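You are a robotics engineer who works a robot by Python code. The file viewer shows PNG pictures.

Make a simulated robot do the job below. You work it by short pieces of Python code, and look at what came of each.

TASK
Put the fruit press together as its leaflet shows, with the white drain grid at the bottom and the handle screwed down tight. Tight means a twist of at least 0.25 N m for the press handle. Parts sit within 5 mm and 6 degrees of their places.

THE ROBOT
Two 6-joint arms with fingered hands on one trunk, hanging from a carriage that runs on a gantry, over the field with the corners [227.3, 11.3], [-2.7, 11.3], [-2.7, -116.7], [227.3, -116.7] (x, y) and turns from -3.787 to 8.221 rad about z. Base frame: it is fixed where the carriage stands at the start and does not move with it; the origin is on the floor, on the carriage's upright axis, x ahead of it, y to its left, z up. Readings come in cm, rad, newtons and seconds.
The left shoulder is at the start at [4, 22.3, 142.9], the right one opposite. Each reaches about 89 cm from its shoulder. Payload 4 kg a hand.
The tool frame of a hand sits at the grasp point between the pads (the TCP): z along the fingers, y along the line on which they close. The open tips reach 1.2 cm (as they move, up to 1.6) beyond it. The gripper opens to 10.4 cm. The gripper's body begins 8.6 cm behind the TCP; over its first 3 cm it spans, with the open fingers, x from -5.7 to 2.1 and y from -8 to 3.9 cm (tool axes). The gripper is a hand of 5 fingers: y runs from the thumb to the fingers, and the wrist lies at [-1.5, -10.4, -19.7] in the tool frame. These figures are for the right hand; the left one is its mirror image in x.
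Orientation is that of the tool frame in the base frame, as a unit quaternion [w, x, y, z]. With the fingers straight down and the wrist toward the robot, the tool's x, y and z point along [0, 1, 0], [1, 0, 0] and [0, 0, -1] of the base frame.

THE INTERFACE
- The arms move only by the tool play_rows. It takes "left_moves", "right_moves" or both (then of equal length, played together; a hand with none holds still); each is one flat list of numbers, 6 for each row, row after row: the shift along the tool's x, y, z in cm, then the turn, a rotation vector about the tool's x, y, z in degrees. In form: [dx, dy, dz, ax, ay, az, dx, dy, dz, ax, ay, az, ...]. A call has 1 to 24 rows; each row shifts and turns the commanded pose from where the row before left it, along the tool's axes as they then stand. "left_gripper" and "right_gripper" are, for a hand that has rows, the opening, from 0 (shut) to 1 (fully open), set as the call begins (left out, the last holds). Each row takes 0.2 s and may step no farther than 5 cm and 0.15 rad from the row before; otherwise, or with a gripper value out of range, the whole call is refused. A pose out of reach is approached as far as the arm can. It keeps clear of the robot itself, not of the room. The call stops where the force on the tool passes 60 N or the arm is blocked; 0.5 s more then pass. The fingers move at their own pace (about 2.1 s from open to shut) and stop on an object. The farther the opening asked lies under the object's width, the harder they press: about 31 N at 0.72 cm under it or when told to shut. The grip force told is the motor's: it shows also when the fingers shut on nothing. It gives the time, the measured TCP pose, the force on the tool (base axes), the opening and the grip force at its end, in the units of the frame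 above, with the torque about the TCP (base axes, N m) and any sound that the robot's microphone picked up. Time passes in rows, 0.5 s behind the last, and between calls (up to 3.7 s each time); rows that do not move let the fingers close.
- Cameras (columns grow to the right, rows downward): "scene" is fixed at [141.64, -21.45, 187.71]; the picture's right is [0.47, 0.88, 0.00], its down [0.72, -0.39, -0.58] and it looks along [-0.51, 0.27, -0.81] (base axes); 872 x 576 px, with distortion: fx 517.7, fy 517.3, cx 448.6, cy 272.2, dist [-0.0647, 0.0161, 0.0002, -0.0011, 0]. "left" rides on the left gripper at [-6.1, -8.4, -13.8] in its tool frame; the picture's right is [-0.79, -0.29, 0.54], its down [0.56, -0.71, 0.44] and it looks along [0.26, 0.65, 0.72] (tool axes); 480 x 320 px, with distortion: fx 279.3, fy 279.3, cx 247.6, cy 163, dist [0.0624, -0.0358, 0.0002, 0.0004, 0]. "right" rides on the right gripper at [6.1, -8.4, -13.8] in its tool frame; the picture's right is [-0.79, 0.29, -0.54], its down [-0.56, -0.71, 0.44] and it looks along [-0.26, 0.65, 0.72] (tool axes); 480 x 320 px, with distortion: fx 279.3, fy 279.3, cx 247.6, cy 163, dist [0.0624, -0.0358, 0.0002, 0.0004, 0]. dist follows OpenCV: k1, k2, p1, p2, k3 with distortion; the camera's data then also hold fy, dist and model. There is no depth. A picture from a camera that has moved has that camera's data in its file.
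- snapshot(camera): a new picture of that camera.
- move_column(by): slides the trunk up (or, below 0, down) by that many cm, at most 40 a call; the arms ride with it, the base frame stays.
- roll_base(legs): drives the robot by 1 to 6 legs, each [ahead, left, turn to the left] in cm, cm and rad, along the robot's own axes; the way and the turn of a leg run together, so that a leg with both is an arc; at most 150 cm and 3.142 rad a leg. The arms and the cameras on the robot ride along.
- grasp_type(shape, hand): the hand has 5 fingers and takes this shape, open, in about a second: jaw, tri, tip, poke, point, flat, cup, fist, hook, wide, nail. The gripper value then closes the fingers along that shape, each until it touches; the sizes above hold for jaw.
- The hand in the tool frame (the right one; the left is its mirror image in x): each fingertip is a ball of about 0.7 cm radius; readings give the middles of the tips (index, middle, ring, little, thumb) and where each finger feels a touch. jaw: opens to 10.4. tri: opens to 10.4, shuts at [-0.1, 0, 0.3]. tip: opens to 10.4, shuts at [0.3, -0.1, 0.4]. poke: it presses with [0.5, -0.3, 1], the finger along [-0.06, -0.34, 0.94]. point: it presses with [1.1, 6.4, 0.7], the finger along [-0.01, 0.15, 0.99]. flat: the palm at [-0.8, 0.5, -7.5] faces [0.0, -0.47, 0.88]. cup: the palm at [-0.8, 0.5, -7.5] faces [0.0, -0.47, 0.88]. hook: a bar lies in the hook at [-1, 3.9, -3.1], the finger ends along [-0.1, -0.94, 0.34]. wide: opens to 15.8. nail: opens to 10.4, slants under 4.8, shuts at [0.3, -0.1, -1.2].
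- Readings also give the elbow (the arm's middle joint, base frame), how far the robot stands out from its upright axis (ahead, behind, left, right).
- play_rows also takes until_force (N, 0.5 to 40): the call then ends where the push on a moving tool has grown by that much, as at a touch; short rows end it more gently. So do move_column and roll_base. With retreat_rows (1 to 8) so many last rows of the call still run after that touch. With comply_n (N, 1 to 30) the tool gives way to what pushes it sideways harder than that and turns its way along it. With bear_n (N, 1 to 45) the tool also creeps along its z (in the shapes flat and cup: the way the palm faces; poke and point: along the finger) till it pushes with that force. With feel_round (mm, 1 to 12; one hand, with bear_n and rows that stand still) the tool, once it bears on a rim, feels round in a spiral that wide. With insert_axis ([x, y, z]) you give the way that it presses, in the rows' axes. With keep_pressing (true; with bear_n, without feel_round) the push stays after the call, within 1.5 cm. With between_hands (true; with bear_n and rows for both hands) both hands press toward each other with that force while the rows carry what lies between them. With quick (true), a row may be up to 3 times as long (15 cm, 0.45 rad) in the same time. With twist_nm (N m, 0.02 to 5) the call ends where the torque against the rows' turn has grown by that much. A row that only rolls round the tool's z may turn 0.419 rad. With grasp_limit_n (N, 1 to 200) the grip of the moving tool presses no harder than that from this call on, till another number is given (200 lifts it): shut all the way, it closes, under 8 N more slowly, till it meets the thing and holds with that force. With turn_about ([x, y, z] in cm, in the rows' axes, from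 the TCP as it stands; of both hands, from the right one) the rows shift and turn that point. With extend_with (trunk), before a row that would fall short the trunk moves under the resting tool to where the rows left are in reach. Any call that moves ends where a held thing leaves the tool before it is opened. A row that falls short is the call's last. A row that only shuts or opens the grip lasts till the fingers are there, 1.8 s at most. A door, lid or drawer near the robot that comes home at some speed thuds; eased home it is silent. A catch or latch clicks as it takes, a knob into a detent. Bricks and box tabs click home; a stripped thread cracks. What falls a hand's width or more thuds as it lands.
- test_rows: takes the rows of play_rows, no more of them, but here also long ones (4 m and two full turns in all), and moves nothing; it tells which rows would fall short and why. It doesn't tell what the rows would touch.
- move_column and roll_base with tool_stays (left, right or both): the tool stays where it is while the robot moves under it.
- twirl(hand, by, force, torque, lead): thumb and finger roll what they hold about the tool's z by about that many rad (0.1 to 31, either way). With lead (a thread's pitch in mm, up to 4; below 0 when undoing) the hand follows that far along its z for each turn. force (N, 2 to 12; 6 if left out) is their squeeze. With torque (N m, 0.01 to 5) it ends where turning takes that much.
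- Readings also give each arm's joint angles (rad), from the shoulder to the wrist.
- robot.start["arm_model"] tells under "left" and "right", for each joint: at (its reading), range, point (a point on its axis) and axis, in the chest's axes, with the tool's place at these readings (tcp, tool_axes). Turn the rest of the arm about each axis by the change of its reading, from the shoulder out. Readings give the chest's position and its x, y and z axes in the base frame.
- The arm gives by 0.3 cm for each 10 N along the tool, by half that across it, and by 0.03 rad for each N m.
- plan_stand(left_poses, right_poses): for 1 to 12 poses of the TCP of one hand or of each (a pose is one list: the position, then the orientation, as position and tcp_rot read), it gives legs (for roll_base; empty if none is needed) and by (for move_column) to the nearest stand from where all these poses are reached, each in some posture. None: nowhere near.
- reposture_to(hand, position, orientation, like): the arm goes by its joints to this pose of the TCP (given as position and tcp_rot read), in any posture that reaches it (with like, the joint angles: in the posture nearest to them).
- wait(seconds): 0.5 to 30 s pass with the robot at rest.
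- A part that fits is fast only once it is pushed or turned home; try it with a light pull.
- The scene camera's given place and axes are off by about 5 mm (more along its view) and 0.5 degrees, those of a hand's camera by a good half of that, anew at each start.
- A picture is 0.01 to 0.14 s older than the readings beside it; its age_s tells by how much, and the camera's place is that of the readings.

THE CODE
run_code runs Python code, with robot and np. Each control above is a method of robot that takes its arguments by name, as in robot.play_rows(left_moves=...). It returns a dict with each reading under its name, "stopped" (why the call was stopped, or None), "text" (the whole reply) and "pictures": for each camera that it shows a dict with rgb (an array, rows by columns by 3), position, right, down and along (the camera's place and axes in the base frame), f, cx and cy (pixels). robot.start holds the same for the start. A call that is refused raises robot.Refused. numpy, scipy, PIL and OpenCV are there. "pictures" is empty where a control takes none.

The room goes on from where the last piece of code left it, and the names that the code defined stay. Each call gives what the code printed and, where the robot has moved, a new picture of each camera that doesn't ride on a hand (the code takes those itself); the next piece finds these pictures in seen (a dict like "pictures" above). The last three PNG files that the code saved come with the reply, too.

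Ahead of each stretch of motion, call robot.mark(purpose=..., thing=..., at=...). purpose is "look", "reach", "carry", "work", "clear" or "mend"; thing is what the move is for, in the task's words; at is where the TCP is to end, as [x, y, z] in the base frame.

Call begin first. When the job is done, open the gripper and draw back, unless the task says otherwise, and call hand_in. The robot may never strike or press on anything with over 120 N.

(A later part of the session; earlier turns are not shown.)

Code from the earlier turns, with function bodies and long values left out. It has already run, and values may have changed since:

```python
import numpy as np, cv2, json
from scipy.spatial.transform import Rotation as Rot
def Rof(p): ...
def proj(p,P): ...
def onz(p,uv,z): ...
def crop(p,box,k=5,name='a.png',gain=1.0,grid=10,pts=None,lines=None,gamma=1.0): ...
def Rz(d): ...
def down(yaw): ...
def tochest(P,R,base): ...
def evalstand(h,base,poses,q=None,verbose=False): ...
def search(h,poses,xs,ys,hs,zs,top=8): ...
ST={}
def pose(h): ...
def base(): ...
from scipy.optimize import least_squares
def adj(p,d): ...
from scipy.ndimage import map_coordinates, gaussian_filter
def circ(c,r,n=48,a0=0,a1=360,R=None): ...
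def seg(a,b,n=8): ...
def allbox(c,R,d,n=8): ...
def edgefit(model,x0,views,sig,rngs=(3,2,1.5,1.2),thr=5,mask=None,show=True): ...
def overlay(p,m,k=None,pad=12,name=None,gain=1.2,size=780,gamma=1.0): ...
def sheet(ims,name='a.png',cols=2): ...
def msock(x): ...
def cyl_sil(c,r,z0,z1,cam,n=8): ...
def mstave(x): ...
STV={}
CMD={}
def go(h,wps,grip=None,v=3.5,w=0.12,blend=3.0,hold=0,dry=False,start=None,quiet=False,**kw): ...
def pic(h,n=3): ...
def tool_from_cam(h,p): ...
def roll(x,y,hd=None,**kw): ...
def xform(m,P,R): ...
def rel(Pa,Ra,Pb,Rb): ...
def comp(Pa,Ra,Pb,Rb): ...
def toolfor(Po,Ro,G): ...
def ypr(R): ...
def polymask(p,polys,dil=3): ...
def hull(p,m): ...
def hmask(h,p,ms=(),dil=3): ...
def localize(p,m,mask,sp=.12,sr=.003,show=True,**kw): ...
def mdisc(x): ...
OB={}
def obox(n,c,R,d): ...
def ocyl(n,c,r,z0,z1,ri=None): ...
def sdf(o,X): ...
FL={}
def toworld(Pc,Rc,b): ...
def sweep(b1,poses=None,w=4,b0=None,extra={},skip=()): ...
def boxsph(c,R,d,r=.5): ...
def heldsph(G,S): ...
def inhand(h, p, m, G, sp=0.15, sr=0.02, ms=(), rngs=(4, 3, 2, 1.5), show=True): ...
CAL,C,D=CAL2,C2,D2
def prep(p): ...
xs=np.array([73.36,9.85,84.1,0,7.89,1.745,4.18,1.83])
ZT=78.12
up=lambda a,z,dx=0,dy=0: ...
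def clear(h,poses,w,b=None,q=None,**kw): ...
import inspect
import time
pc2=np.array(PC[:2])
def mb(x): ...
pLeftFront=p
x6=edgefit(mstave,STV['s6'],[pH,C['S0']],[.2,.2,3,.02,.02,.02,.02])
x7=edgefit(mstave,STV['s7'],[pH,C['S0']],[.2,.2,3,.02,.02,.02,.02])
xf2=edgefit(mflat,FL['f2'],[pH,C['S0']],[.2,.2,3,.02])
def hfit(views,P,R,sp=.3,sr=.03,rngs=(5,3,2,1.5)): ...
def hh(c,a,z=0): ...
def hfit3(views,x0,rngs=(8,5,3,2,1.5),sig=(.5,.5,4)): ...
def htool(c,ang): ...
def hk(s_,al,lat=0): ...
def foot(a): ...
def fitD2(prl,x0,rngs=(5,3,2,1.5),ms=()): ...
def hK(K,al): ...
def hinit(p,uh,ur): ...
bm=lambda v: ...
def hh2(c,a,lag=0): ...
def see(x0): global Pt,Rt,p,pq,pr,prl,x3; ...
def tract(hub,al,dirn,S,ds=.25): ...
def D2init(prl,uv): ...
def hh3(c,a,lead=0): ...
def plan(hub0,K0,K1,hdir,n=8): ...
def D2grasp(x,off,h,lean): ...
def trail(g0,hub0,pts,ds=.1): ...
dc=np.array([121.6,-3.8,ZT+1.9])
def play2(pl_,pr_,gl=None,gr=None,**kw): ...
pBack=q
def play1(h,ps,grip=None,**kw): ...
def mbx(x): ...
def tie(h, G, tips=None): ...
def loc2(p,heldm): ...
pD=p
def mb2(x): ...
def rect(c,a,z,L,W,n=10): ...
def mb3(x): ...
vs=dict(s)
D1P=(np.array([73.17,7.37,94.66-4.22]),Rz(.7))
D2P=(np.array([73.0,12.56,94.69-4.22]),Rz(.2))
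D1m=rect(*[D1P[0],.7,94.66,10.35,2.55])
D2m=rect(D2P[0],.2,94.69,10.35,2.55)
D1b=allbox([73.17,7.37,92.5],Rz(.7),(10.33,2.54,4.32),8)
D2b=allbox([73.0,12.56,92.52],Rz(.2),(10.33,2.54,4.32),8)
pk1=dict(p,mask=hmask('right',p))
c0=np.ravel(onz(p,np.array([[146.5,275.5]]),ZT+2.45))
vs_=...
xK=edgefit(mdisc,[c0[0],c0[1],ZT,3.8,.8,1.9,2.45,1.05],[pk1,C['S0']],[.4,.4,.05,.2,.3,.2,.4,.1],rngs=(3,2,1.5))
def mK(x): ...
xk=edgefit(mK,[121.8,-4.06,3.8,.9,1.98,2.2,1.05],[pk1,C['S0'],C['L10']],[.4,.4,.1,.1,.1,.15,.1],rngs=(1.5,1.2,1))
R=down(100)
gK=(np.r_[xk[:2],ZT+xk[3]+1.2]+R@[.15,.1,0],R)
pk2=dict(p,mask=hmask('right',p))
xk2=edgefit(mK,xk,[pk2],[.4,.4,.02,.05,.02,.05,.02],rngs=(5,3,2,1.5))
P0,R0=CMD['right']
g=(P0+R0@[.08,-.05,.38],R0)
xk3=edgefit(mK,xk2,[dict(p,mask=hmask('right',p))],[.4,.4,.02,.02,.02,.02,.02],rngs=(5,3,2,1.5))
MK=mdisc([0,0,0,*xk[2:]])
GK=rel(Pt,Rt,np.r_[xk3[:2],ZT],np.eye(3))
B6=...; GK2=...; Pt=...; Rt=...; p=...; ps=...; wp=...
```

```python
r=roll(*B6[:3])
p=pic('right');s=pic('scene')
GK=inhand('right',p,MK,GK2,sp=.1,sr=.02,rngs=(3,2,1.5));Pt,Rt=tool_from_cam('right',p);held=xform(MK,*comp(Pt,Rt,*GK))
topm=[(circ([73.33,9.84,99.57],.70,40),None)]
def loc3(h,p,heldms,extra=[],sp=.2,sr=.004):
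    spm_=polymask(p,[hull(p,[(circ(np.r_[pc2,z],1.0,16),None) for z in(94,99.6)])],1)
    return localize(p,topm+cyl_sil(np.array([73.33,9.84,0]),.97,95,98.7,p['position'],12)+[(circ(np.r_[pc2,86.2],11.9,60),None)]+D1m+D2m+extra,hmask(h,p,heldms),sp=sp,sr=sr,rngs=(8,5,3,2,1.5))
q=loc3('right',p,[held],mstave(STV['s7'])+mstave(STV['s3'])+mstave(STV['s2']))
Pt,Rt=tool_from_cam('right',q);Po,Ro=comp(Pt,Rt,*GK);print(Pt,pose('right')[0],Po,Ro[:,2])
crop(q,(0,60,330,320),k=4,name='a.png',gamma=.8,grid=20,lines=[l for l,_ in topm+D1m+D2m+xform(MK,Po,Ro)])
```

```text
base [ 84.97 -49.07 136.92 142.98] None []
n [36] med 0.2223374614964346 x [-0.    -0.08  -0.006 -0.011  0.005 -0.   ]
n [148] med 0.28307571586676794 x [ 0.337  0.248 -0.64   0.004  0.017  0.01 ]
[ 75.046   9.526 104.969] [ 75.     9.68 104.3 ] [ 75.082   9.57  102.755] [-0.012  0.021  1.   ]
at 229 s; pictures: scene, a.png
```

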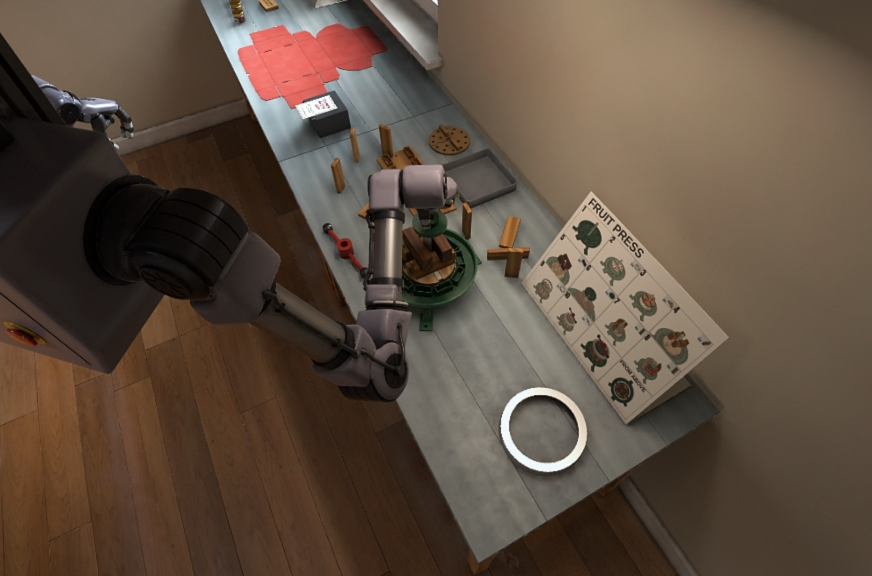

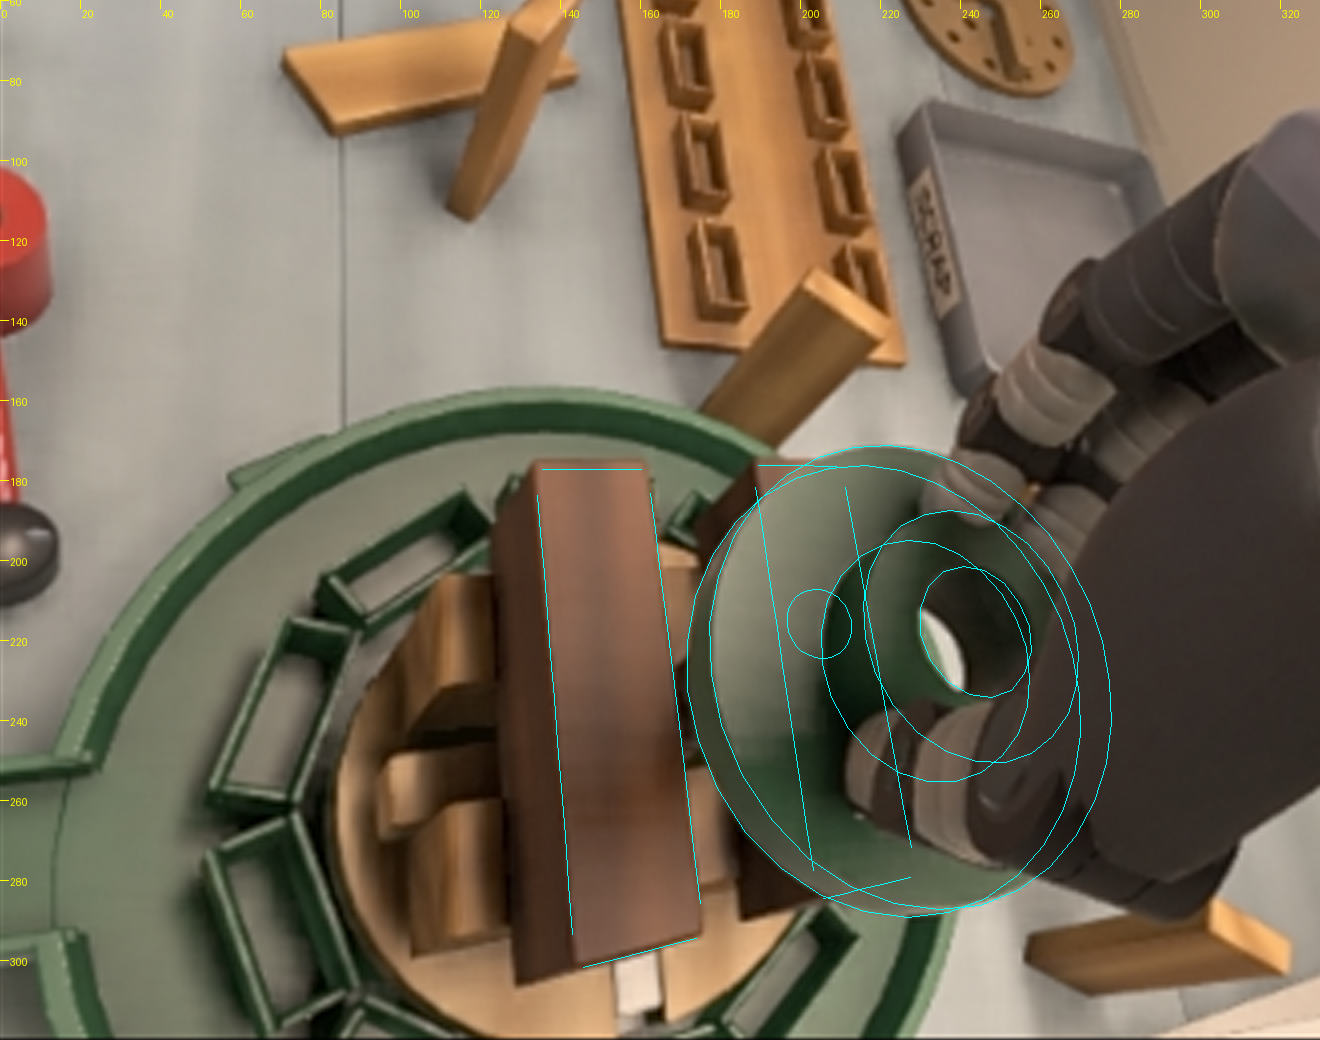

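```python
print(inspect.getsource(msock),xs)
def bundle(model,x0,sig,views,sp=.1,sr=.003,rngs=(4,3,2,1.5),thr=5):
    x0=np.array(x0,float);sig=np.array(sig,float);nx=len(x0);nv=len(views)
    z0=np.r_[x0,np.zeros(6*nv)];sg=np.r_[sig,np.concatenate([[v.get('sp',sp)]*3+[v.get('sr',sr)]*3 for v in views])];z=z0.copy()
    def cam(v,d):
        o=dict(v);o['position']=v['position']+d[:3];A=Rof(v)@Rot.from_rotvec(d[3:]).as_matrix().T;o['right'],o['down'],o['along']=A;return o
    mids=lambda m:np.vstack([(l[1:]+l[:-1])/2 for l,_ in m])
    for v in views:prep(v)
    for rg in rngs:
        m=model(z[:nx]);Pm=mids(m);T=np.vstack([l[1:]-l[:-1] for l,_ in m]);O=[]
        for vi,v0 in enumerate(views):
            v=cam(v0,z[nx+6*vi:nx+6*vi+6])
            vis=np.concatenate([np.full(len(l)-1,True) if nn is None else (nn((l[1:]+l[:-1])/2,v['position']) if callable(nn) else np.full(len(l)-1,any((v['position']-l.mean(0))@k>0 for k in nn))) for l,nn in m])
            u=proj(v,Pm);t=proj(v,Pm+T*.01)-u;t/=np.linalg.norm(t,axis=1,keepdims=True)+1e-12;nr=np.c_[-t[:,1],t[:,0]]
            H,W=v['rgb'].shape[:2];vis&=(u[:,0]>3)&(u[:,0]<W-4)&(u[:,1]>3)&(u[:,1]<H-4)
            if v.get('mask') is not None:vis&=~v['mask'][np.clip(u[:,1].round().astype(int),0,H-1),np.clip(u[:,0].round().astype(int),0,W-1)]
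            vis&=visible(Pm,v['position'],v.get('occ',()))
            s_=np.arange(-rg-.5,rg+.51,.125);Gi=prep(v0);qq=u[:,None]+nr[:,None]*s_[None,:,None]
            pr_=np.stack([map_coordinates(Gi[...,c],[qq[...,1],qq[...,0]],order=3,mode='nearest') for c in range(3)],-1)
            g=np.linalg.norm(pr_[:,8:]-pr_[:,:-8],axis=-1);ss=s_[4:-4];j=(g*np.exp(-ss**2/(2*(rg*1.2)**2))).argmax(1)
            for _ in range(8):
                jj=np.clip(j[:,None]+[-1,0,1],0,len(ss)-1);j=jj[np.arange(len(j)),np.take_along_axis(g,jj,1).argmax(1)]
            gm=g[np.arange(len(j)),j];ok=vis&(gm>thr)&(j>0)&(j<len(ss)-1)
            O.append((ok,(u+nr*ss[j][:,None])[ok],nr[ok],np.minimum(gm[ok]/20,1)**.5))
        def res(z):
            Pm=mids(model(z[:nx])) if nx else Pm0
            r_=[((proj(cam(views[i],z[nx+6*i:nx+6*i+6]),Pm[ok])-uv)*nr).sum(1)*w/.4 for i,(ok,uv,nr,w) in enumerate(O) if ok.any()]
            r_=np.concatenate(r_);r_=np.sign(r_)*np.sqrt(2.25*np.log1p(r_**2/2.25))*.6
            return np.r_[r_,(z-z0)/sg]
        Pm0=Pm;so=least_squares(res,z,x_scale=sg,max_nfev=12);z=so.x
    print('n',[int(o[0].sum()) for o in O],'med',round(np.median(np.abs(so.fun))*.4/.6,3))
    return z[:nx],[cam(v,z[nx+6*i:nx+6*i+6]) for i,v in enumerate(views)],z[nx:].reshape(-1,6)
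def visible(X,c,occ):
    ok=np.ones(len(X),bool)
    if not len(occ):return ok
    d=c-X;L=np.linalg.norm(d,axis=1,keepdims=True);d=d/L
    for n in occ:
        o=OB[n] if isinstance(n,str) else n
        if o[0]=='box':
            a=(X-o[1])@o[2];b=d@o[2];h=o[3]-.06
            with np.errstate(divide='ignore',invalid='ignore'):t1=(-h-a)/b;t2=(h-a)/b
            tn=np.minimum(t1,t2).max(1);tf=np.maximum(t1,t2).min(1);ok&=~((tf>tn)&(tf>.25)&(tn<L[:,0]))
        else:
            ts=np.arange(.4,22,.2);Y=X[:,None]+d[:,None]*ts[None,:,None];ok&=~(sdf(o,Y.reshape(-1,3)).reshape(len(X),-1)<-.05).any(1)
    return ok
print(OB['spindle'],OB['plates'],OB['sockets'])
```

```text
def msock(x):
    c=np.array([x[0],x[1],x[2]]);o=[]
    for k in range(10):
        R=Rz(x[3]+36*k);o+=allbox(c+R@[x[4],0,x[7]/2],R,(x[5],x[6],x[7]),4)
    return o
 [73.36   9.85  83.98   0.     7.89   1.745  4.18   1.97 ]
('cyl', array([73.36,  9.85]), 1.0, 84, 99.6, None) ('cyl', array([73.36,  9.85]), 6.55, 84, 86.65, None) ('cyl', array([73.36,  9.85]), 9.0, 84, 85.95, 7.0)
at 229 s; pictures: none, as the robot has not moved
```

```python
def rect4(c,R,L,W,nl=6,nw=3,inset=.12):
    k=[c+R@[sx*L/2,sy*W/2,0] for sx,sy in((1,1),(-1,1),(-1,-1),(1,-1))];o=[]
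    for i in range(4):
        a,b=k[i],k[(i+1)%4];e=(b-a)/np.linalg.norm(b-a);o.append((seg(a+e*inset,b-e*inset,nl if i%2==0 else nw),None))
    return o
def mpress(x,blocks=True,socks=range(10)):
    c=np.array([x[0],x[1],0]);o=[]
    for k in socks:
        R=Rz(x[2]+36*k+90);cc=c+Rz(x[2]+36*k)@[x[3],0,x[6]]
        o+=rect4(cc,R,x[5],x[4],6,2,.3)+rect4(cc,R,x[5]-2*x[7],x[4]-2*x[7],6,2,.2)
    nsp=lambda X,cp:~((X[:,1]<x[1])&(abs(X[:,0]-x[0])<2.6))
    o+=[(circ(c+[0,0,x[8]],x[9],72),nsp),(circ(c+[0,0,x[8]],x[10],72),nsp),(circ(c+[0,0,x[11]],x[12],24),None)]
    if blocks:o+=rect(x[13:15],x[15],x[16],x[21],x[22])+rect(x[17:19],x[19],x[20],x[21],x[22])
    return o
xP0=[73.36,9.85,0,7.89,1.75,4.18,85.95,.25,86.2,11.95,11.4,99.56,.7,73.17,7.37,.7,94.66,73.0,12.56,.2,94.69,10.33,2.54]
sP=[.05,.05,.5,.1,.1,.1,.1,.05,.15,.2,.2,.15,.03,.2,.2,1,.2,.2,.2,1,.2,.1,.05]
occ0=['spindle','L1','L2','D1','D2','plates']
rawof=lambda v,h:adj(v['raw'],CAL[h])
def V(v,h,ms=(),occ=occ0,**k):
    o=dict(v);o.pop('g',None)
    if h!='scene':o['mask']=hmask(h,o,ms)
    o['occ']=occ;o.update(k);return o
d2hull=lambda v:polymask(v,[hull(v,D2b)],4)
vA=V(p,'right',[held]);vB=V(pD,'right');vC=V(pLeftFront,'left');vC['mask']|=d2hull(vC)&~polymask(vC,[hull(vC,D1b)],2)
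vE=V(rawof(pBack,'right'),'right');vE['mask']|=d2hull(vE)&~polymask(vE,[hull(vE,D1b)],2)
vS=V(vs,'scene',sp=.15,sr=.001)
t=time.time();xP,cams,dl=bundle(mpress,xP0,sP,[vA,vB,vC,vE,vS],sp=.12,sr=.003,rngs=(4,2.5,1.5,1.2));print(xP.round(3),dl.round(3),time.time()-t)
sheet([overlay(c_,mpress(xP),size=900,gamma=.8) for c_ in cams[:4]])
```

```text
n [207, 243, 298, 198, 390] med 0.222
[73.359  9.862  0.079  7.876  1.721  4.132 86.046  0.009 85.689 12.05  11.541 99.67   0.697 73.215  7.41   0.865 94.801 72.956 12.588  0.137 94.746 10.34   2.542] [[ 0.072 -0.082  0.006  0.003 -0.003 -0.001]
 [ 0.068 -0.061  0.073  0.    -0.002  0.   ]
 [-0.042  0.029 -0.018  0.001 -0.001 -0.   ]
 [-0.04  -0.019 -0.011  0.002  0.003  0.001]
 [-0.084  0.058 -0.005  0.     0.     0.   ]] 27.638694524765015
at 229 s; pictures: a.png
```

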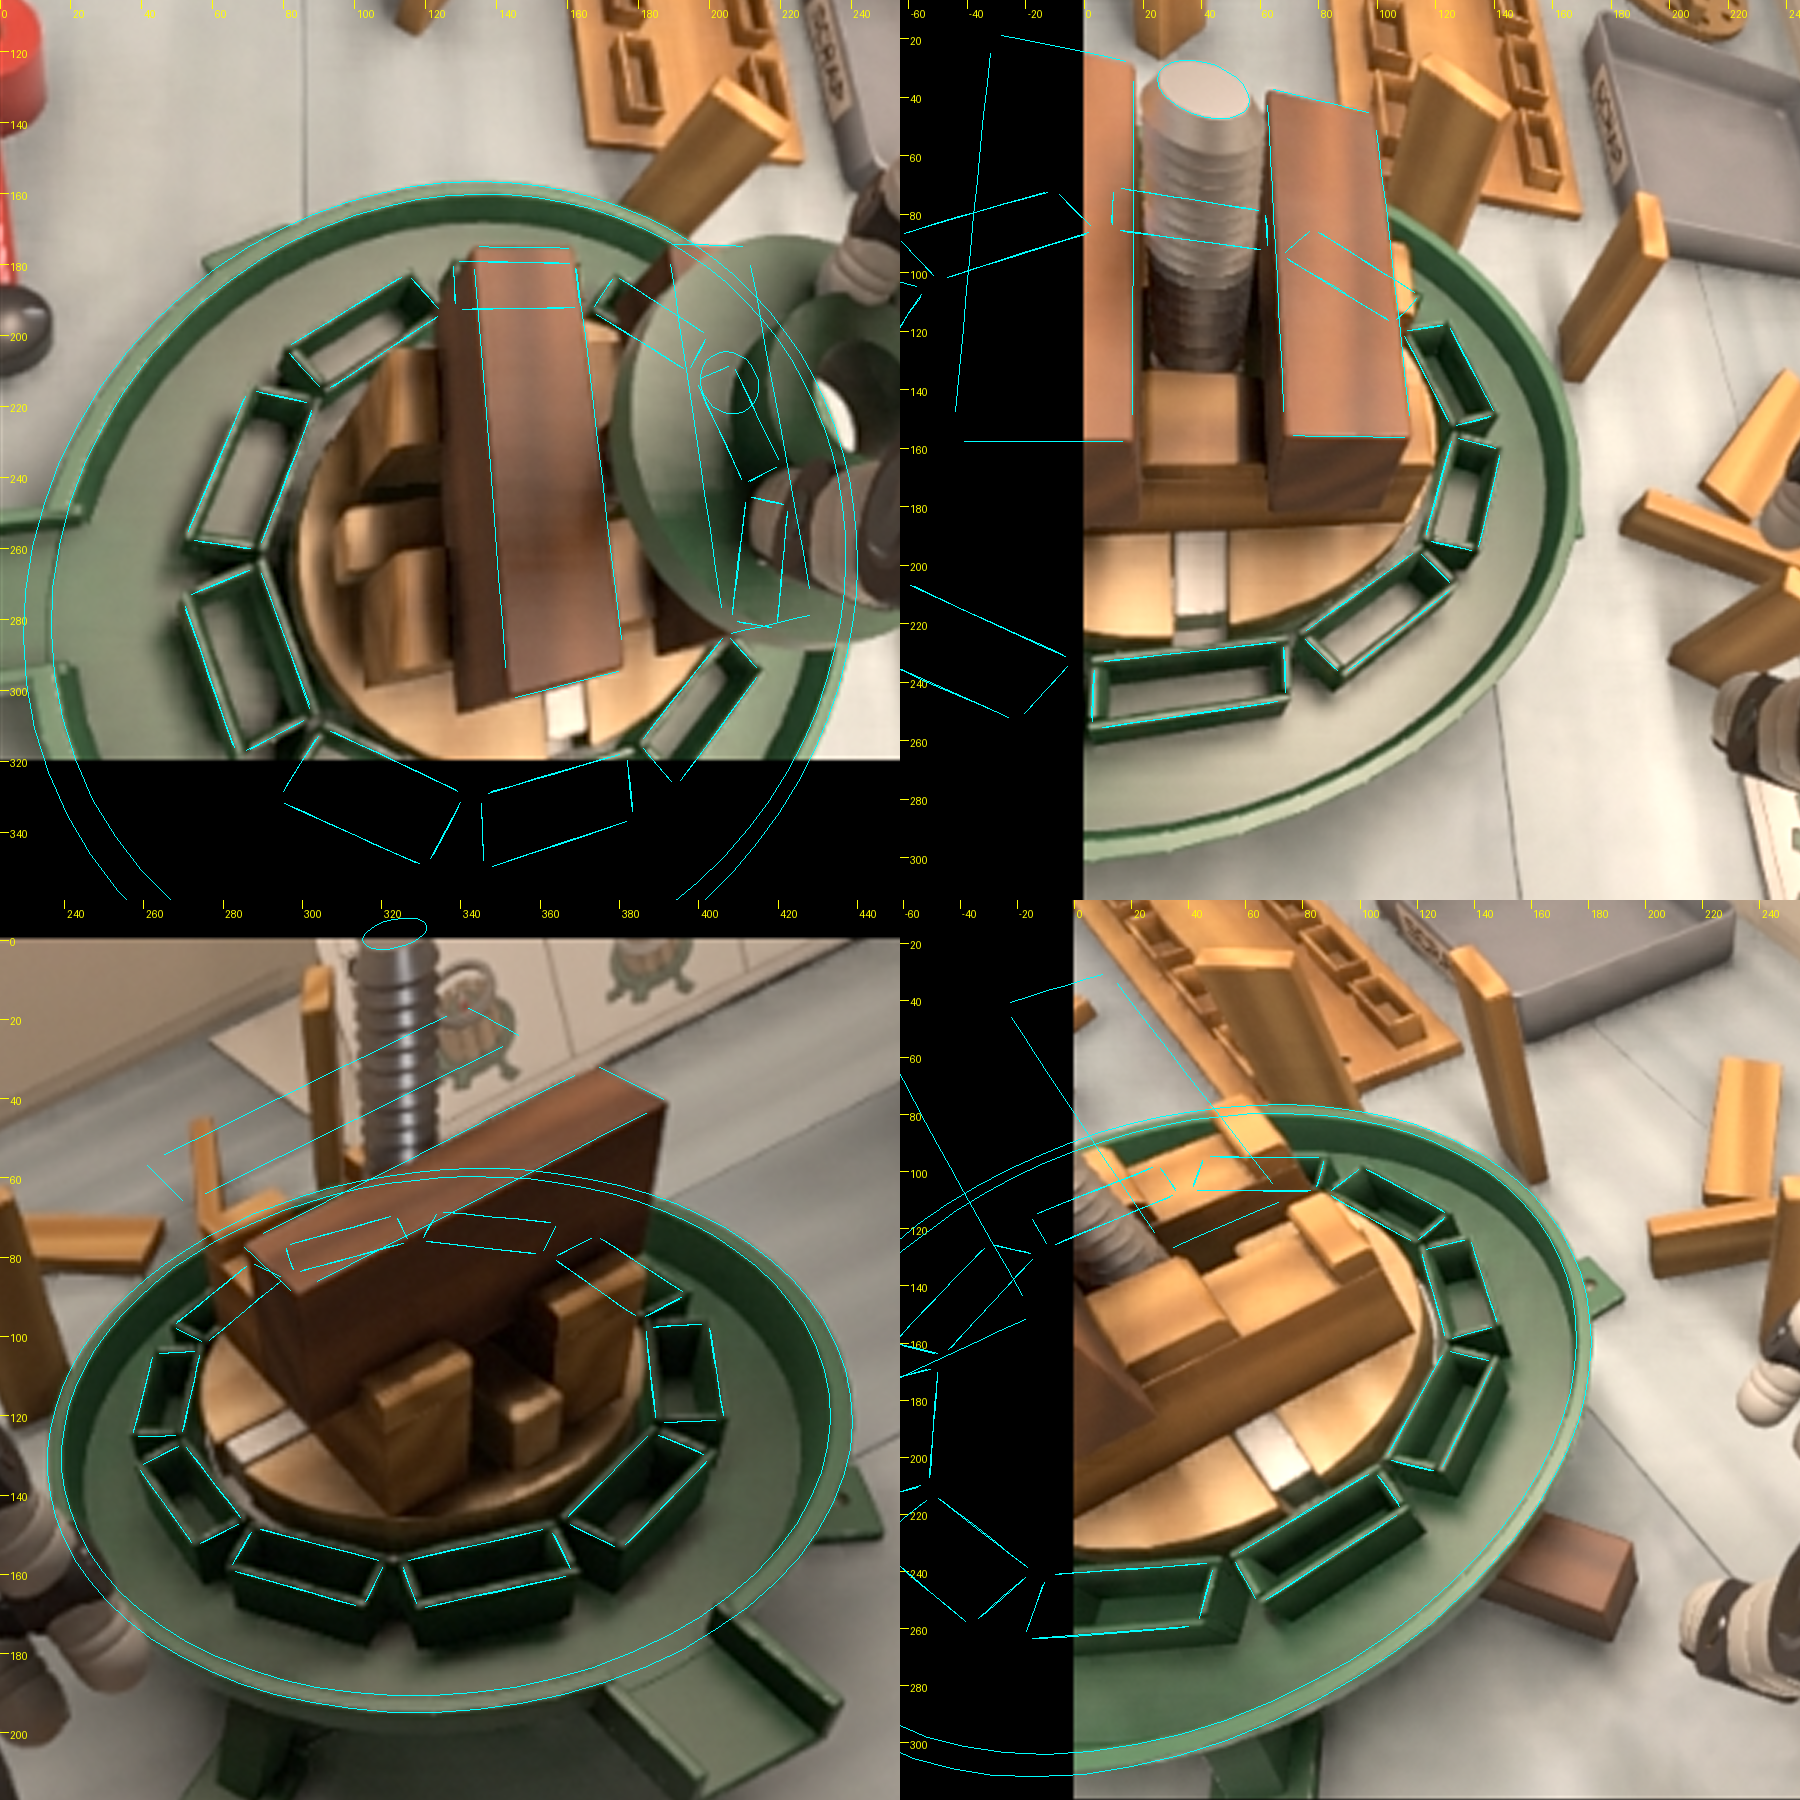

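```python
xP[7]=0.
def mpress2(x,blocks=True,socks=range(10)):
    c=np.array([x[0],x[1],0]);o=[]
    for k in socks:o+=rect4(c+Rz(x[2]+36*k)@[x[3],0,x[6]],Rz(x[2]+36*k+90),x[5],x[4],8,3,.3)
    nsp=lambda X,cp:~((X[:,1]<x[1])&(abs(X[:,0]-x[0])<2.6))
    o+=[(circ(c+[0,0,x[8]],x[9],72),nsp),(circ(c+[0,0,x[8]],x[10],72),nsp),(circ(c+[0,0,x[11]],x[12],24),None)]
    if blocks:o+=rect(x[13:15],x[15],x[16],x[21],x[22])+rect(x[17:19],x[19],x[20],x[21],x[22])
    return o
pc2=xP[:2].copy();ocyl('rim',pc2,12.1,84.1,85.75,11.5);ocyl('spindle',pc2,1.0,84,99.7)
for n_,i in(('D1',13),('D2',17)):obox(n_,(xP[i],xP[i+1],xP[i+3]-2.16),Rz(xP[i+2]),(10.34,2.54,4.32))
OCC=['spindle','L1','L2','D1','D2','plates']
def loc(h,p,ms=(),extra=[],rngs=(4,2.5,1.5),sp=.1,sr=.003,**k):
    m=mpress2(xP,**k)+extra;_,c,d=bundle(lambda x:m,[],[],[V(p,h,ms,occ=OCC)],sp,sr,rngs=rngs);print('cam shift',d[0].round(3));return c[0]
q=cams[0];Pt,Rt=tool_from_cam('right',q);GK=((GK[0]+GK2[0])/2,Rot.from_matrix([GK[1],GK2[1]]).mean().as_matrix())
Po,Ro=comp(Pt,Rt,*GK);print(Pt,Po,Ro[:,2],ST['right_fingertips'])
Ru=Rz(ypr(Ro)[0]);CMD['right']=(Pt,Rt)
r=go('right',[toolfor(np.r_[pc2,100.3],Ru,GK)],v=1.2)
p=pic('right');s=pic('scene');G=inhand('right',p,MK,GK,sp=.1,sr=.02,rngs=(3,2,1.5));held=xform(MK,*comp(*tool_from_cam('right',p),*G))
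q=loc('right',p,[held]);Pt,Rt=tool_from_cam('right',q);Po,Ro=comp(Pt,Rt,*G);print(Pt,Po,Ro[:,2])
sl=cams[4];sl=dict(sl,rgb=s['rgb']);sl.pop('g',None);SL=sl
sheet([overlay(q,topm+xform(MK,Po,Ro),size=700,gamma=.7),overlay(sl,topm+xform(MK,Po,Ro),size=700,gamma=.7)])
```

```text
[ 75.186   9.743 104.452] [ 75.196   9.854 102.242] [-0.001  0.009  1.   ] [[0.64, 2.09, 0.37], [-0.91, 2.12, 0.19], [-2.77, -0.34, -6.6], [-4.29, -0.71, -6.98], [0.12, -2.4, 0.25]]
right t 229.9 P [ 73.07   9.73 102.44] yaw 144.9 z-axis [-0.008  0.012 -1.   ] F [-0.7, -0.4, -4.1] T [-0.01, -0.03, 0.01] w 2.62 g 31.0 stopped: None
    right_touch: [[0.62, 1.75, 0.35], [-0.83, 1.76, 0.33], -, -, [-0.03, -2.0, 0.3]]
    right joints allow a turn about the tool's z of: [2.094, -1.571]
n [37] med 0.2166541469086276 x [ 0.004 -0.008 -0.029 -0.002  0.006 -0.   ]
n [133] med 0.221
cam shift [-0.012 -0.017 -0.024  0.001  0.    -0.   ]
[ 73.292   9.784 102.418] [ 73.281   9.903 100.18 ] [0.011 0.002 1.   ]
at 230 s; pictures: scene, a.png
```

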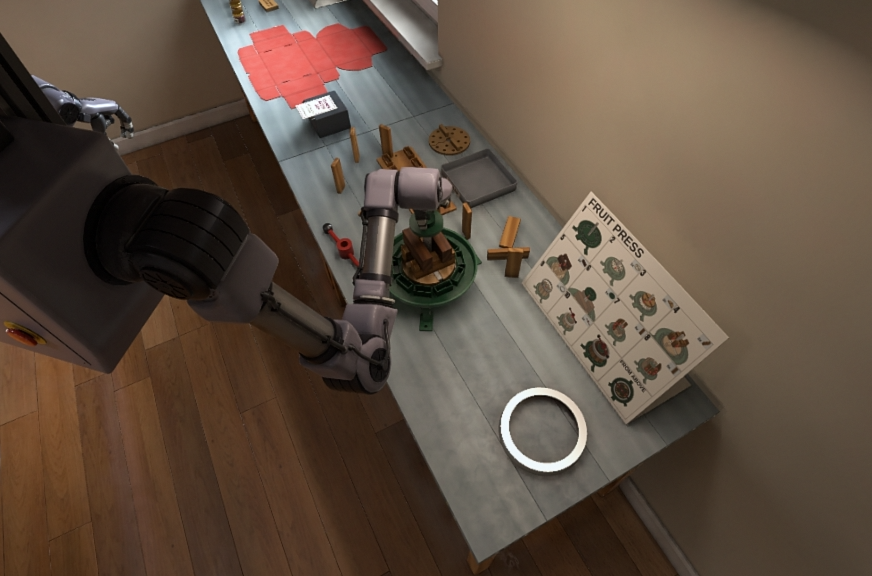

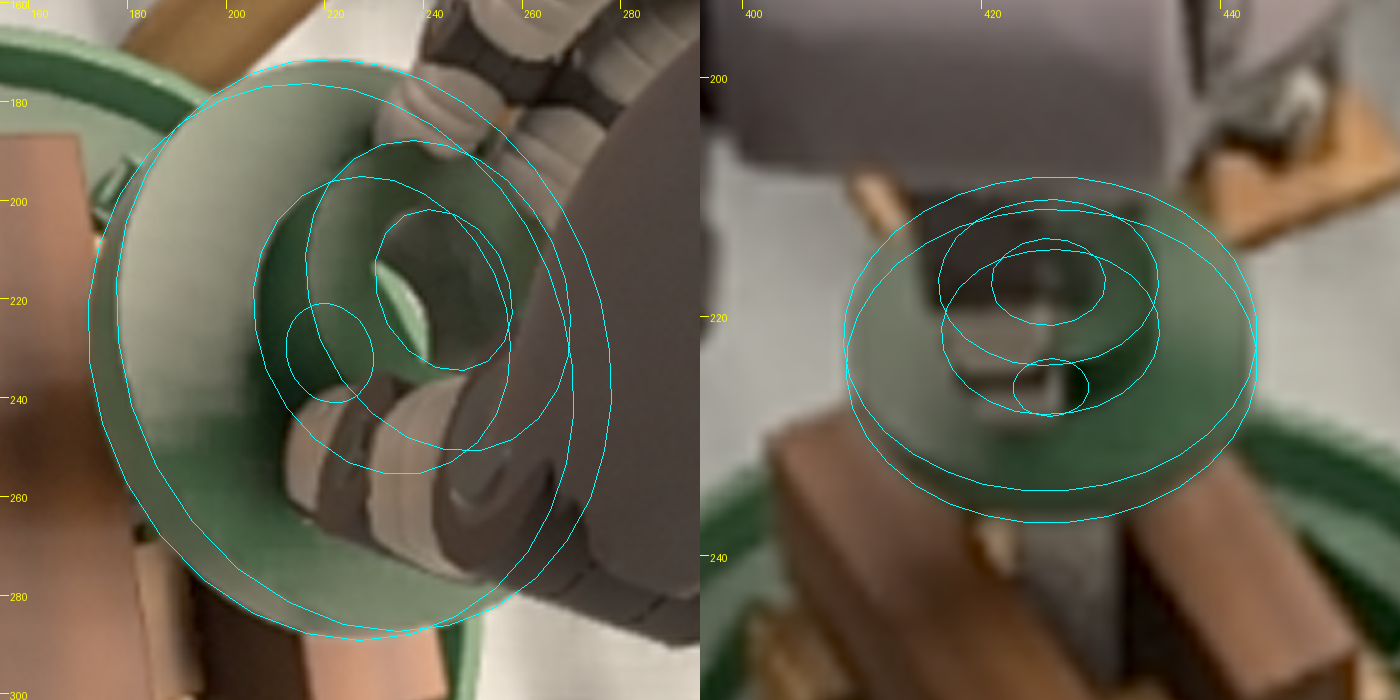

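```python
GK=G;CMD['right']=(Pt,Rt);Ru=Rz(ypr(Ro)[0]);z0=pose('right')[0][2]
r=go('right',[toolfor(np.r_[pc2,99.9],Ru,GK),toolfor(np.r_[pc2,94.35],Ru,GK)],v=.5,blend=.1,until_force=6);print('sank',z0-pose('right')[0][2])
p=pic('right');s=pic('scene');G=inhand('right',p,MK,GK,sp=.1,sr=.02,rngs=(4,3,2,1.5));held=xform(MK,*comp(*tool_from_cam('right',p),*G))
q=loc('right',p,[held]);Pt,Rt=tool_from_cam('right',q);Po,Ro=comp(Pt,Rt,*G);print(Pt,Po,Ro[:,2])
overlay(q,topm+xform(MK,Po,Ro),size=800,gamma=.7,name='a.png',pad=40)
```

```text
right t 233.3 P [73.22  9.63 97.14] yaw 144.9 z-axis [ 0.005  0.012 -1.   ] F [0.1, 0.3, -1.5] T [-0.04, 0.02, -0.02] w 2.6 g 31.1 stopped: stopped in row 14 (right hand): the force on the tool changed by as much as was asked; the commanded pose now lies on the row's line, as far along as the tool got
    right_touch: [[0.56, 1.63, 0.49], [-0.73, 1.81, 0.31], -, -, [-0.06, -2.0, 0.29]]
    right joints allow a turn about the tool's z of: [2.269, -1.745]
    stopped in row 14 (right hand): the force on the tool changed by as much as was asked; the commanded pose now lies on the row's line, as far along as the tool got
sank 5.299999999999997
n [37] med 0.11582944504181142 x [ 0.009 -0.017  0.091  0.004 -0.002 -0.   ]
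n [135] med 0.241
cam shift [ 0.032 -0.013  0.071  0.002 -0.001 -0.   ]
[73.363  9.674 97.142] [73.397  9.793 94.996] [-0.005 -0.006  1.   ]
at 233 s; pictures: scene, a.png
```

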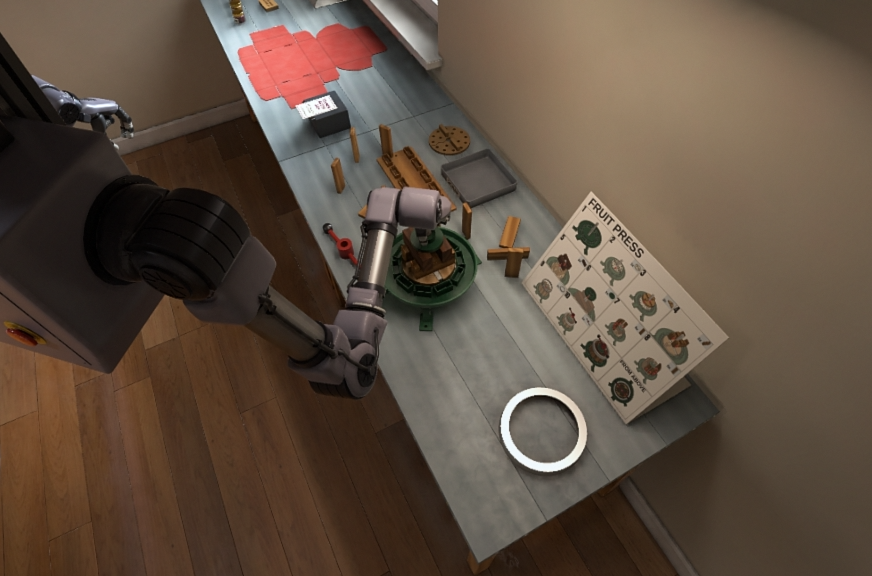

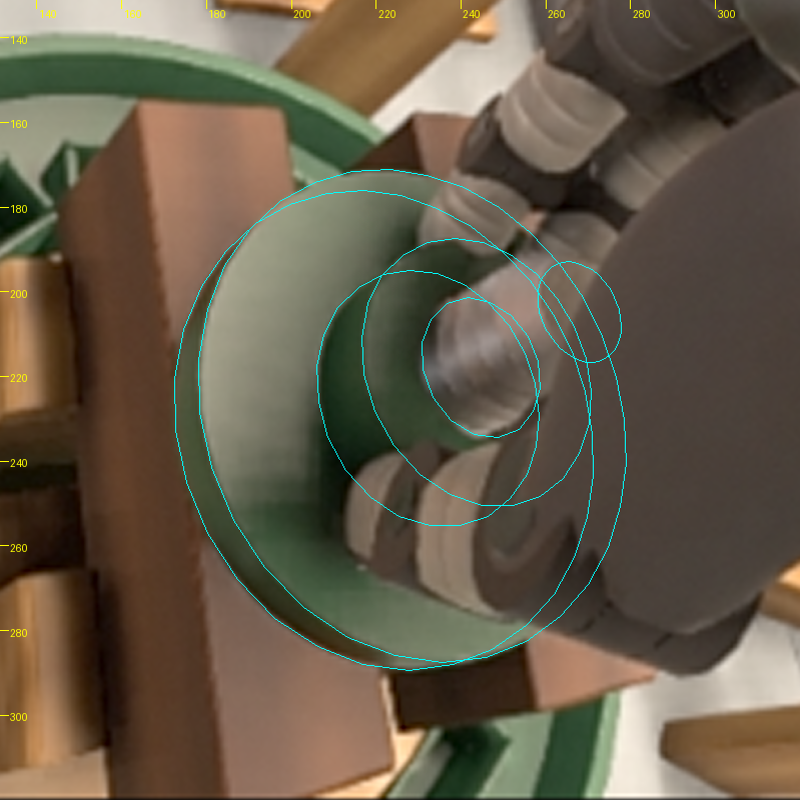

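```python
CMD.clear();P0,R0=pose('right')
robot.mark(purpose='clear',thing='thrust disc',at=[76,10,107])
r=go('right',[(P0+[0,0,.03],R0)],grip=.5,hold=3)
ocyl('disc',pc2,3.82,94.8,95.72);ocyl('boss',pc2,2.0,94.8,97.1)
STV['s6'][:3]=(STV['s6'][:3]+x6[:3])/2;STV['s7'][:3]=(STV['s7'][:3]+x7[:3])/2;FL['f2'][:3]=(FL['f2'][:3]+xf2[:3])/2
ZS=84.03;SL_,SW_,ST_=10.76,3.42,1.08
MS=allbox([0,0,SL_/2],np.eye(3),(SW_,ST_,SL_),8)   # stave frame: x width, y thickness, z length, origin at its foot
SS=boxsph([0,0,SL_/2],np.eye(3),(SW_,ST_,SL_),r=.35)
def sock(a,flip=0):return np.r_[pc2+xP[3]*Rz(a)[:2,0],ZS],Rz(a+90+180*flip)
def spose(n):
    if n in STV:x=STV[n];return np.array([x[0],x[1],79.03 if n=='s4' else ZT]),Rz(x[2])
def sgrasp(h,n,kind,yaw,depth=.75):
    P,R=spose(n);sg=1 if h=='right' else -1;Rt=down(yaw)
    off=[.15*sg,.12,0] if kind=='t' else [-.3*sg,.12,0]
    return P+[0,0,SL_-depth]+Rt@off,Rt
def near(a,ref):return ref+(a-ref+90)%180-90
t=time.time()
plan_=[('s3','w',144,54),('s6','w',216,126),('s4','t',108,108),('s5','t',252,72),('s7','t',180,0)]
PL_={}
for n,kind,a,yw in plan_:
    y0=near(STV[n][2]+(90 if kind=='t' else 0),(yw+90)/2);g=sgrasp('left',n,kind,y0);G=rel(*g,*spose(n))
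    pl=min((toolfor(*sock(a,f),G) for f in(0,1)),key=lambda k:abs((ypr(k[1])[0]-90-yw+180)%360-180))
    shp='tri' if kind=='t' else 'tip';w_=2.6 if kind=='t' else 5
    print(n,a,round(y0),g[0].round(1),pl[0].round(1),clear('left',[g],w_,shape=shp,skip=[n],top=2),clear('left',[pl],w_-.9,shape=shp,top=2))
    PL_[n]=(g,pl)
    print('   ',[(float(k[0]),)+k[1:] for k in search('left',[up(g,8),g,up(g,14),up(pl,9),pl],range(70,111,8),range(-46,-21,6),[75,85,95,105],[143],top=4)])
print(time.time()-t)
```

```text
right t 235.3 P [73.22  9.63 97.14] yaw 145.0 z-axis [ 0.003  0.015 -1.   ] F [1.2, 0.6, 0.6] T [0.01, 0.01, -0.03] w 5.2 g 0.0 stopped: None
    left_mean force: [-0.26, -0.03, -0.11]
    right_mean force: [0.17, -0.18, -0.05]
    right joints allow a turn about the tool's z of: [2.269, -1.745]
s3 144 55 [58.8 19.  88.1] [66.8 14.8 94. ] [(2.85, 's2', 'index', 0), (4.09, 'rim', 'index', 0)] [(1.91, 'D2', 'index', 0), (2.25, 'L1', 'index', 0)]
    [(0.61, 110, -28, 95, 143), (0.61, 86, -46, 75, 143), (0.57, 94, -46, 75, 143), (0.55, 94, -40, 85, 143)]
s6 216 135 [31.9  1.7 88.1] [66.7  5.2 94. ] [(6.94, 's5', 'index', 0), (8.96, 'table', 'index', 0)] [(1.58, 'D1', 'index', 0), (2.78, 'D2', 'index', 0)]
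    [(0.44, 102, -46, 85, 143), (0.36, 110, -28, 105, 143), (0.36, 102, -40, 95, 143), (0.33, 102, -34, 95, 143)]
s4 108 120 [26.  19.8 89. ] [71.  17.5 94. ] [(5.8, 's5', 'little', 0), (7.69, 'rack', 'index', 0)] [(0.77, 'D2', 'thumb', 0), (0.79, 'disc', 'thumb', 0)]
    [(0.29, 86, -40, 75, 143), (0.2, 94, -28, 85, 143), (0.17, 78, -46, 75, 143), (0.08, 94, -34, 85, 143)]
s5 252 62 [22.2 11.  88.1] [71.1  2.4 94. ] [(3.39, 's4', 'middle', 0), (7.72, 'rack', 'index', 0)] [(0.17, 'D1', 'middle', 0), (0.28, 'disc', 'middle', 0)]
    []
s7 180 60 [48.6  9.2 88.1] [65.6  9.7 94. ] [(7.94, 's3', 'index', 0), (8.02, 'rack', 'middle', 0)] [(-0.6, 'D1', 'index', 0), (-0.2, 'D2', 'middle', 0)]
    [(0.29, 86, -46, 75, 143), (0.24, 102, -46, 75, 143), (0.22, 102, -40, 85, 143), (0.21, 110, -34, 85, 143)]
31.080148696899414
at 235 s; pictures: scene
```

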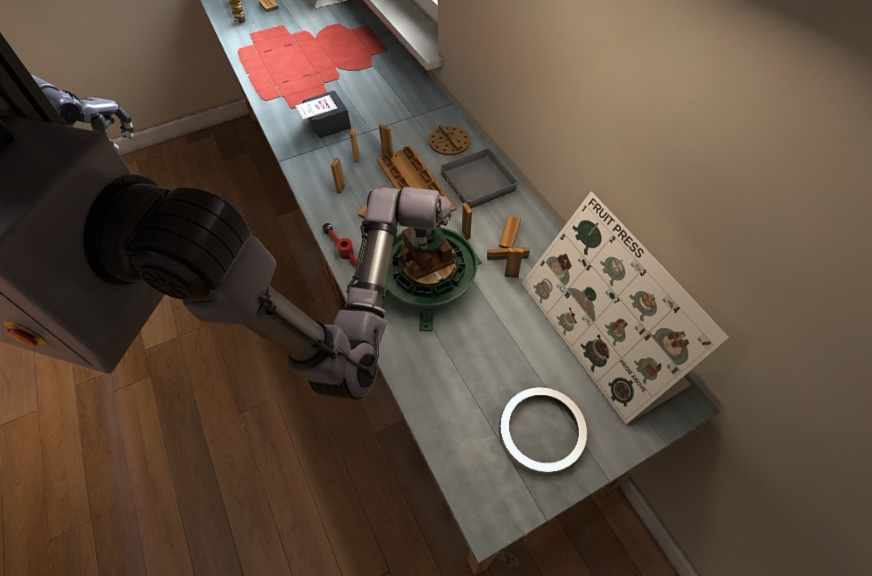

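```python
FW=np.arange(28,73,4.);LT=np.arange(4,73,4.);YW=np.arange(-120,121,20.)
TAB=np.full((len(FW),len(LT),len(YW)),np.nan);t=time.time()
def filltab(tmax=70):
    t=time.time()
    for i,f in enumerate(FW):
        for j,l in enumerate(LT):
            if not np.isnan(TAB[i,j,-1]):continue
            for k,yw in enumerate(YW):
                TAB[i,j,k]=max(0,evalstand('left',(0,0,0,143),[(np.array([f,l,z]),down(yw)) for z in(102,88)])[0])
            if time.time()-t>tmax:return False
    return True
print(filltab(),np.isnan(TAB).mean())
```

```text
False 0.37037037037037035
at 235 s; pictures: none, as the robot has not moved
```

```python
print(filltab(),np.isnan(TAB).mean())
from scipy.interpolate import RegularGridInterpolator as RGI
TI=RGI((FW,LT,YW),TAB,bounds_error=False,fill_value=0)
GX,GY,GH_=np.meshgrid(np.arange(10,131,3.),np.arange(-58,-19,3.),np.arange(50,156,5.),indexing='ij');GX,GY,GH_=GX.ravel(),GY.ravel(),GH_.ravel()
def rmap(h,xy,yaw):
    c,s_=np.cos(np.radians(GH_)),np.sin(np.radians(GH_));dx,dy=xy[0]-GX,xy[1]-GY;sg=1 if h=='left' else -1
    return TI(np.c_[c*dx+s_*dy,sg*(c*dy-s_*dx),sg*((yaw-GH_+180)%360-180)])
def pickmap(h,n,kind):
    a=STV[n][2]+(90 if kind=='t' else 0);return np.maximum(rmap(h,STV[n][:2],a),rmap(h,STV[n][:2],a+180))
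def placemap(h,a,kind):
    xy=sock(a)[0]
    if kind=='w':return np.maximum(rmap(h,xy,a+90),rmap(h,xy,a-90))
    m=rmap(h,xy,a)
    return m if a%180==0 else np.maximum(m,rmap(h,xy,a+180))
def best(m,n=3):
    return [(round(float(m[i]),2),GX[i],GY[i],GH_[i]) for i in np.argsort(-m)[:n]]
for h in('left','right'):
  for a,kind in((144,'w'),(216,'w'),(108,'t'),(180,'t'),(252,'t'),(288,'t'),(0,'t'),(72,'t')):
    print(h,a,[(n,)+tuple(float(x) for x in best(np.minimum(pickmap(h,n,kind),placemap(h,a,kind)),1)[0]) for n in STV])
```

```text
True 0.0
left 144 [('s1', 0.55, 97.0, -40.0, 75.0), ('s2', 0.48, 121.0, -25.0, 95.0), ('s3', 0.71, 64.0, -55.0, 50.0), ('s4', 0.33, 43.0, -52.0, 50.0), ('s5', 0.51, 70.0, -55.0, 65.0), ('s6', 0.55, 100.0, -43.0, 90.0), ('s7', 0.67, 112.0, -37.0, 90.0)]
left 216 [('s1', 0.42, 118.0, -28.0, 100.0), ('s2', 0.37, 121.0, -22.0, 105.0), ('s3', 0.43, 91.0, -49.0, 75.0), ('s4', 0.15, 49.0, -55.0, 50.0), ('s5', 0.27, 61.0, -58.0, 55.0), ('s6', 0.45, 94.0, -52.0, 80.0), ('s7', 0.55, 109.0, -43.0, 90.0)]
left 108 [('s1', 0.55, 130.0, -25.0, 95.0), ('s2', 0.6, 97.0, -46.0, 65.0), ('s3', 0.69, 127.0, -22.0, 100.0), ('s4', 0.33, 67.0, -52.0, 60.0), ('s5', 0.15, 70.0, -52.0, 70.0), ('s6', 0.23, 85.0, -49.0, 80.0), ('s7', 0.49, 91.0, -52.0, 75.0)]
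left 180 [('s1', 0.42, 130.0, -31.0, 90.0), ('s2', 0.33, 118.0, -22.0, 110.0), ('s3', 0.42, 124.0, -22.0, 115.0), ('s4', 0.13, 100.0, -22.0, 95.0), ('s5', 0.1, 76.0, -49.0, 75.0), ('s6', 0.16, 85.0, -49.0, 80.0), ('s7', 0.29, 112.0, -25.0, 105.0)]
left 252 [('s1', 0.3, 130.0, -25.0, 105.0), ('s2', 0.42, 70.0, -55.0, 50.0), ('s3', 0.47, 121.0, -25.0, 110.0), ('s4', 0.23, 58.0, -58.0, 55.0), ('s5', 0.18, 61.0, -58.0, 60.0), ('s6', 0.27, 79.0, -55.0, 75.0), ('s7', 0.51, 79.0, -58.0, 65.0)]
left 288 [('s1', 0.25, 130.0, -22.0, 110.0), ('s2', 0.39, 76.0, -55.0, 50.0), ('s3', 0.43, 91.0, -52.0, 65.0), ('s4', 0.1, 52.0, -58.0, 50.0), ('s5', 0.05, 64.0, -58.0, 60.0), ('s6', 0.14, 79.0, -58.0, 70.0), ('s7', 0.39, 85.0, -58.0, 65.0)]
left 0 [('s1', 0.47, 115.0, -34.0, 80.0), ('s2', 0.62, 88.0, -49.0, 55.0), ('s3', 0.57, 103.0, -49.0, 65.0), ('s4', 0.33, 67.0, -52.0, 60.0), ('s5', 0.16, 73.0, -49.0, 75.0), ('s6', 0.22, 82.0, -49.0, 80.0), ('s7', 0.33, 73.0, -55.0, 60.0)]
left 72 [('s1', 0.55, 130.0, -25.0, 95.0), ('s2', 0.7, 76.0, -52.0, 50.0), ('s3', 0.68, 127.0, -22.0, 100.0), ('s4', 0.36, 61.0, -55.0, 55.0), ('s5', 0.18, 70.0, -52.0, 70.0), ('s6', 0.25, 82.0, -52.0, 80.0), ('s7', 0.51, 91.0, -52.0, 75.0)]
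right 144 [('s1', 0.47, 34.0, -34.0, 95.0), ('s2', 0.48, 85.0, -40.0, 155.0), ('s3', 0.7, 10.0, -40.0, 95.0), ('s4', 0.31, 10.0, -46.0, 105.0), ('s5', 0.53, 22.0, -55.0, 115.0), ('s6', 0.54, 31.0, -58.0, 120.0), ('s7', 0.69, 25.0, -52.0, 110.0)]
right 216 [('s1', 0.43, 85.0, -49.0, 145.0), ('s2', 0.39, 10.0, -22.0, 75.0), ('s3', 0.57, 13.0, -37.0, 85.0), ('s4', 0.14, 10.0, -46.0, 100.0), ('s5', 0.33, 16.0, -49.0, 100.0), ('s6', 0.44, 28.0, -58.0, 110.0), ('s7', 0.58, 49.0, -58.0, 120.0)]
right 108 [('s1', 0.57, 88.0, -46.0, 145.0), ('s2', 0.69, 22.0, -31.0, 90.0), ('s3', 0.7, 55.0, -52.0, 125.0), ('s4', 0.35, 25.0, -46.0, 110.0), ('s5', 0.18, 31.0, -55.0, 120.0), ('s6', 0.22, 73.0, -43.0, 145.0), ('s7', 0.45, 25.0, -43.0, 105.0)]
right 180 [('s1', 0.58, 103.0, -43.0, 155.0), ('s2', 0.65, 52.0, -49.0, 120.0), ('s3', 0.68, 82.0, -52.0, 145.0), ('s4', 0.38, 37.0, -52.0, 120.0), ('s5', 0.17, 37.0, -55.0, 125.0), ('s6', 0.2, 76.0, -40.0, 145.0), ('s7', 0.4, 40.0, -52.0, 120.0)]
right 252 [('s1', 0.3, 76.0, -49.0, 140.0), ('s2', 0.46, 16.0, -25.0, 70.0), ('s3', 0.43, 55.0, -52.0, 115.0), ('s4', 0.33, 10.0, -46.0, 95.0), ('s5', 0.24, 13.0, -58.0, 105.0), ('s6', 0.34, 13.0, -58.0, 105.0), ('s7', 0.56, 16.0, -55.0, 100.0)]
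right 288 [('s1', 0.39, 94.0, -49.0, 150.0), ('s2', 0.53, 13.0, -22.0, 70.0), ('s3', 0.41, 34.0, -40.0, 90.0), ('s4', 0.23, 16.0, -46.0, 95.0), ('s5', 0.1, 19.0, -55.0, 105.0), ('s6', 0.14, 25.0, -58.0, 110.0), ('s7', 0.41, 28.0, -58.0, 105.0)]
right 0 [('s1', 0.22, 40.0, -22.0, 80.0), ('s2', 0.55, 10.0, -25.0, 85.0), ('s3', 0.53, 10.0, -25.0, 85.0), ('s4', 0.32, 25.0, -46.0, 110.0), ('s5', 0.1, 34.0, -52.0, 120.0), ('s6', 0.09, 40.0, -58.0, 120.0), ('s7', 0.42, 16.0, -37.0, 95.0)]
right 72 [('s1', 0.47, 55.0, -37.0, 110.0), ('s2', 0.7, 34.0, -43.0, 105.0), ('s3', 0.65, 31.0, -43.0, 105.0), ('s4', 0.38, 25.0, -49.0, 110.0), ('s5', 0.12, 40.0, -55.0, 125.0), ('s6', 0.22, 73.0, -43.0, 145.0), ('s7', 0.46, 19.0, -40.0, 100.0)]
at 235 s; pictures: none, as the robot has not moved
```

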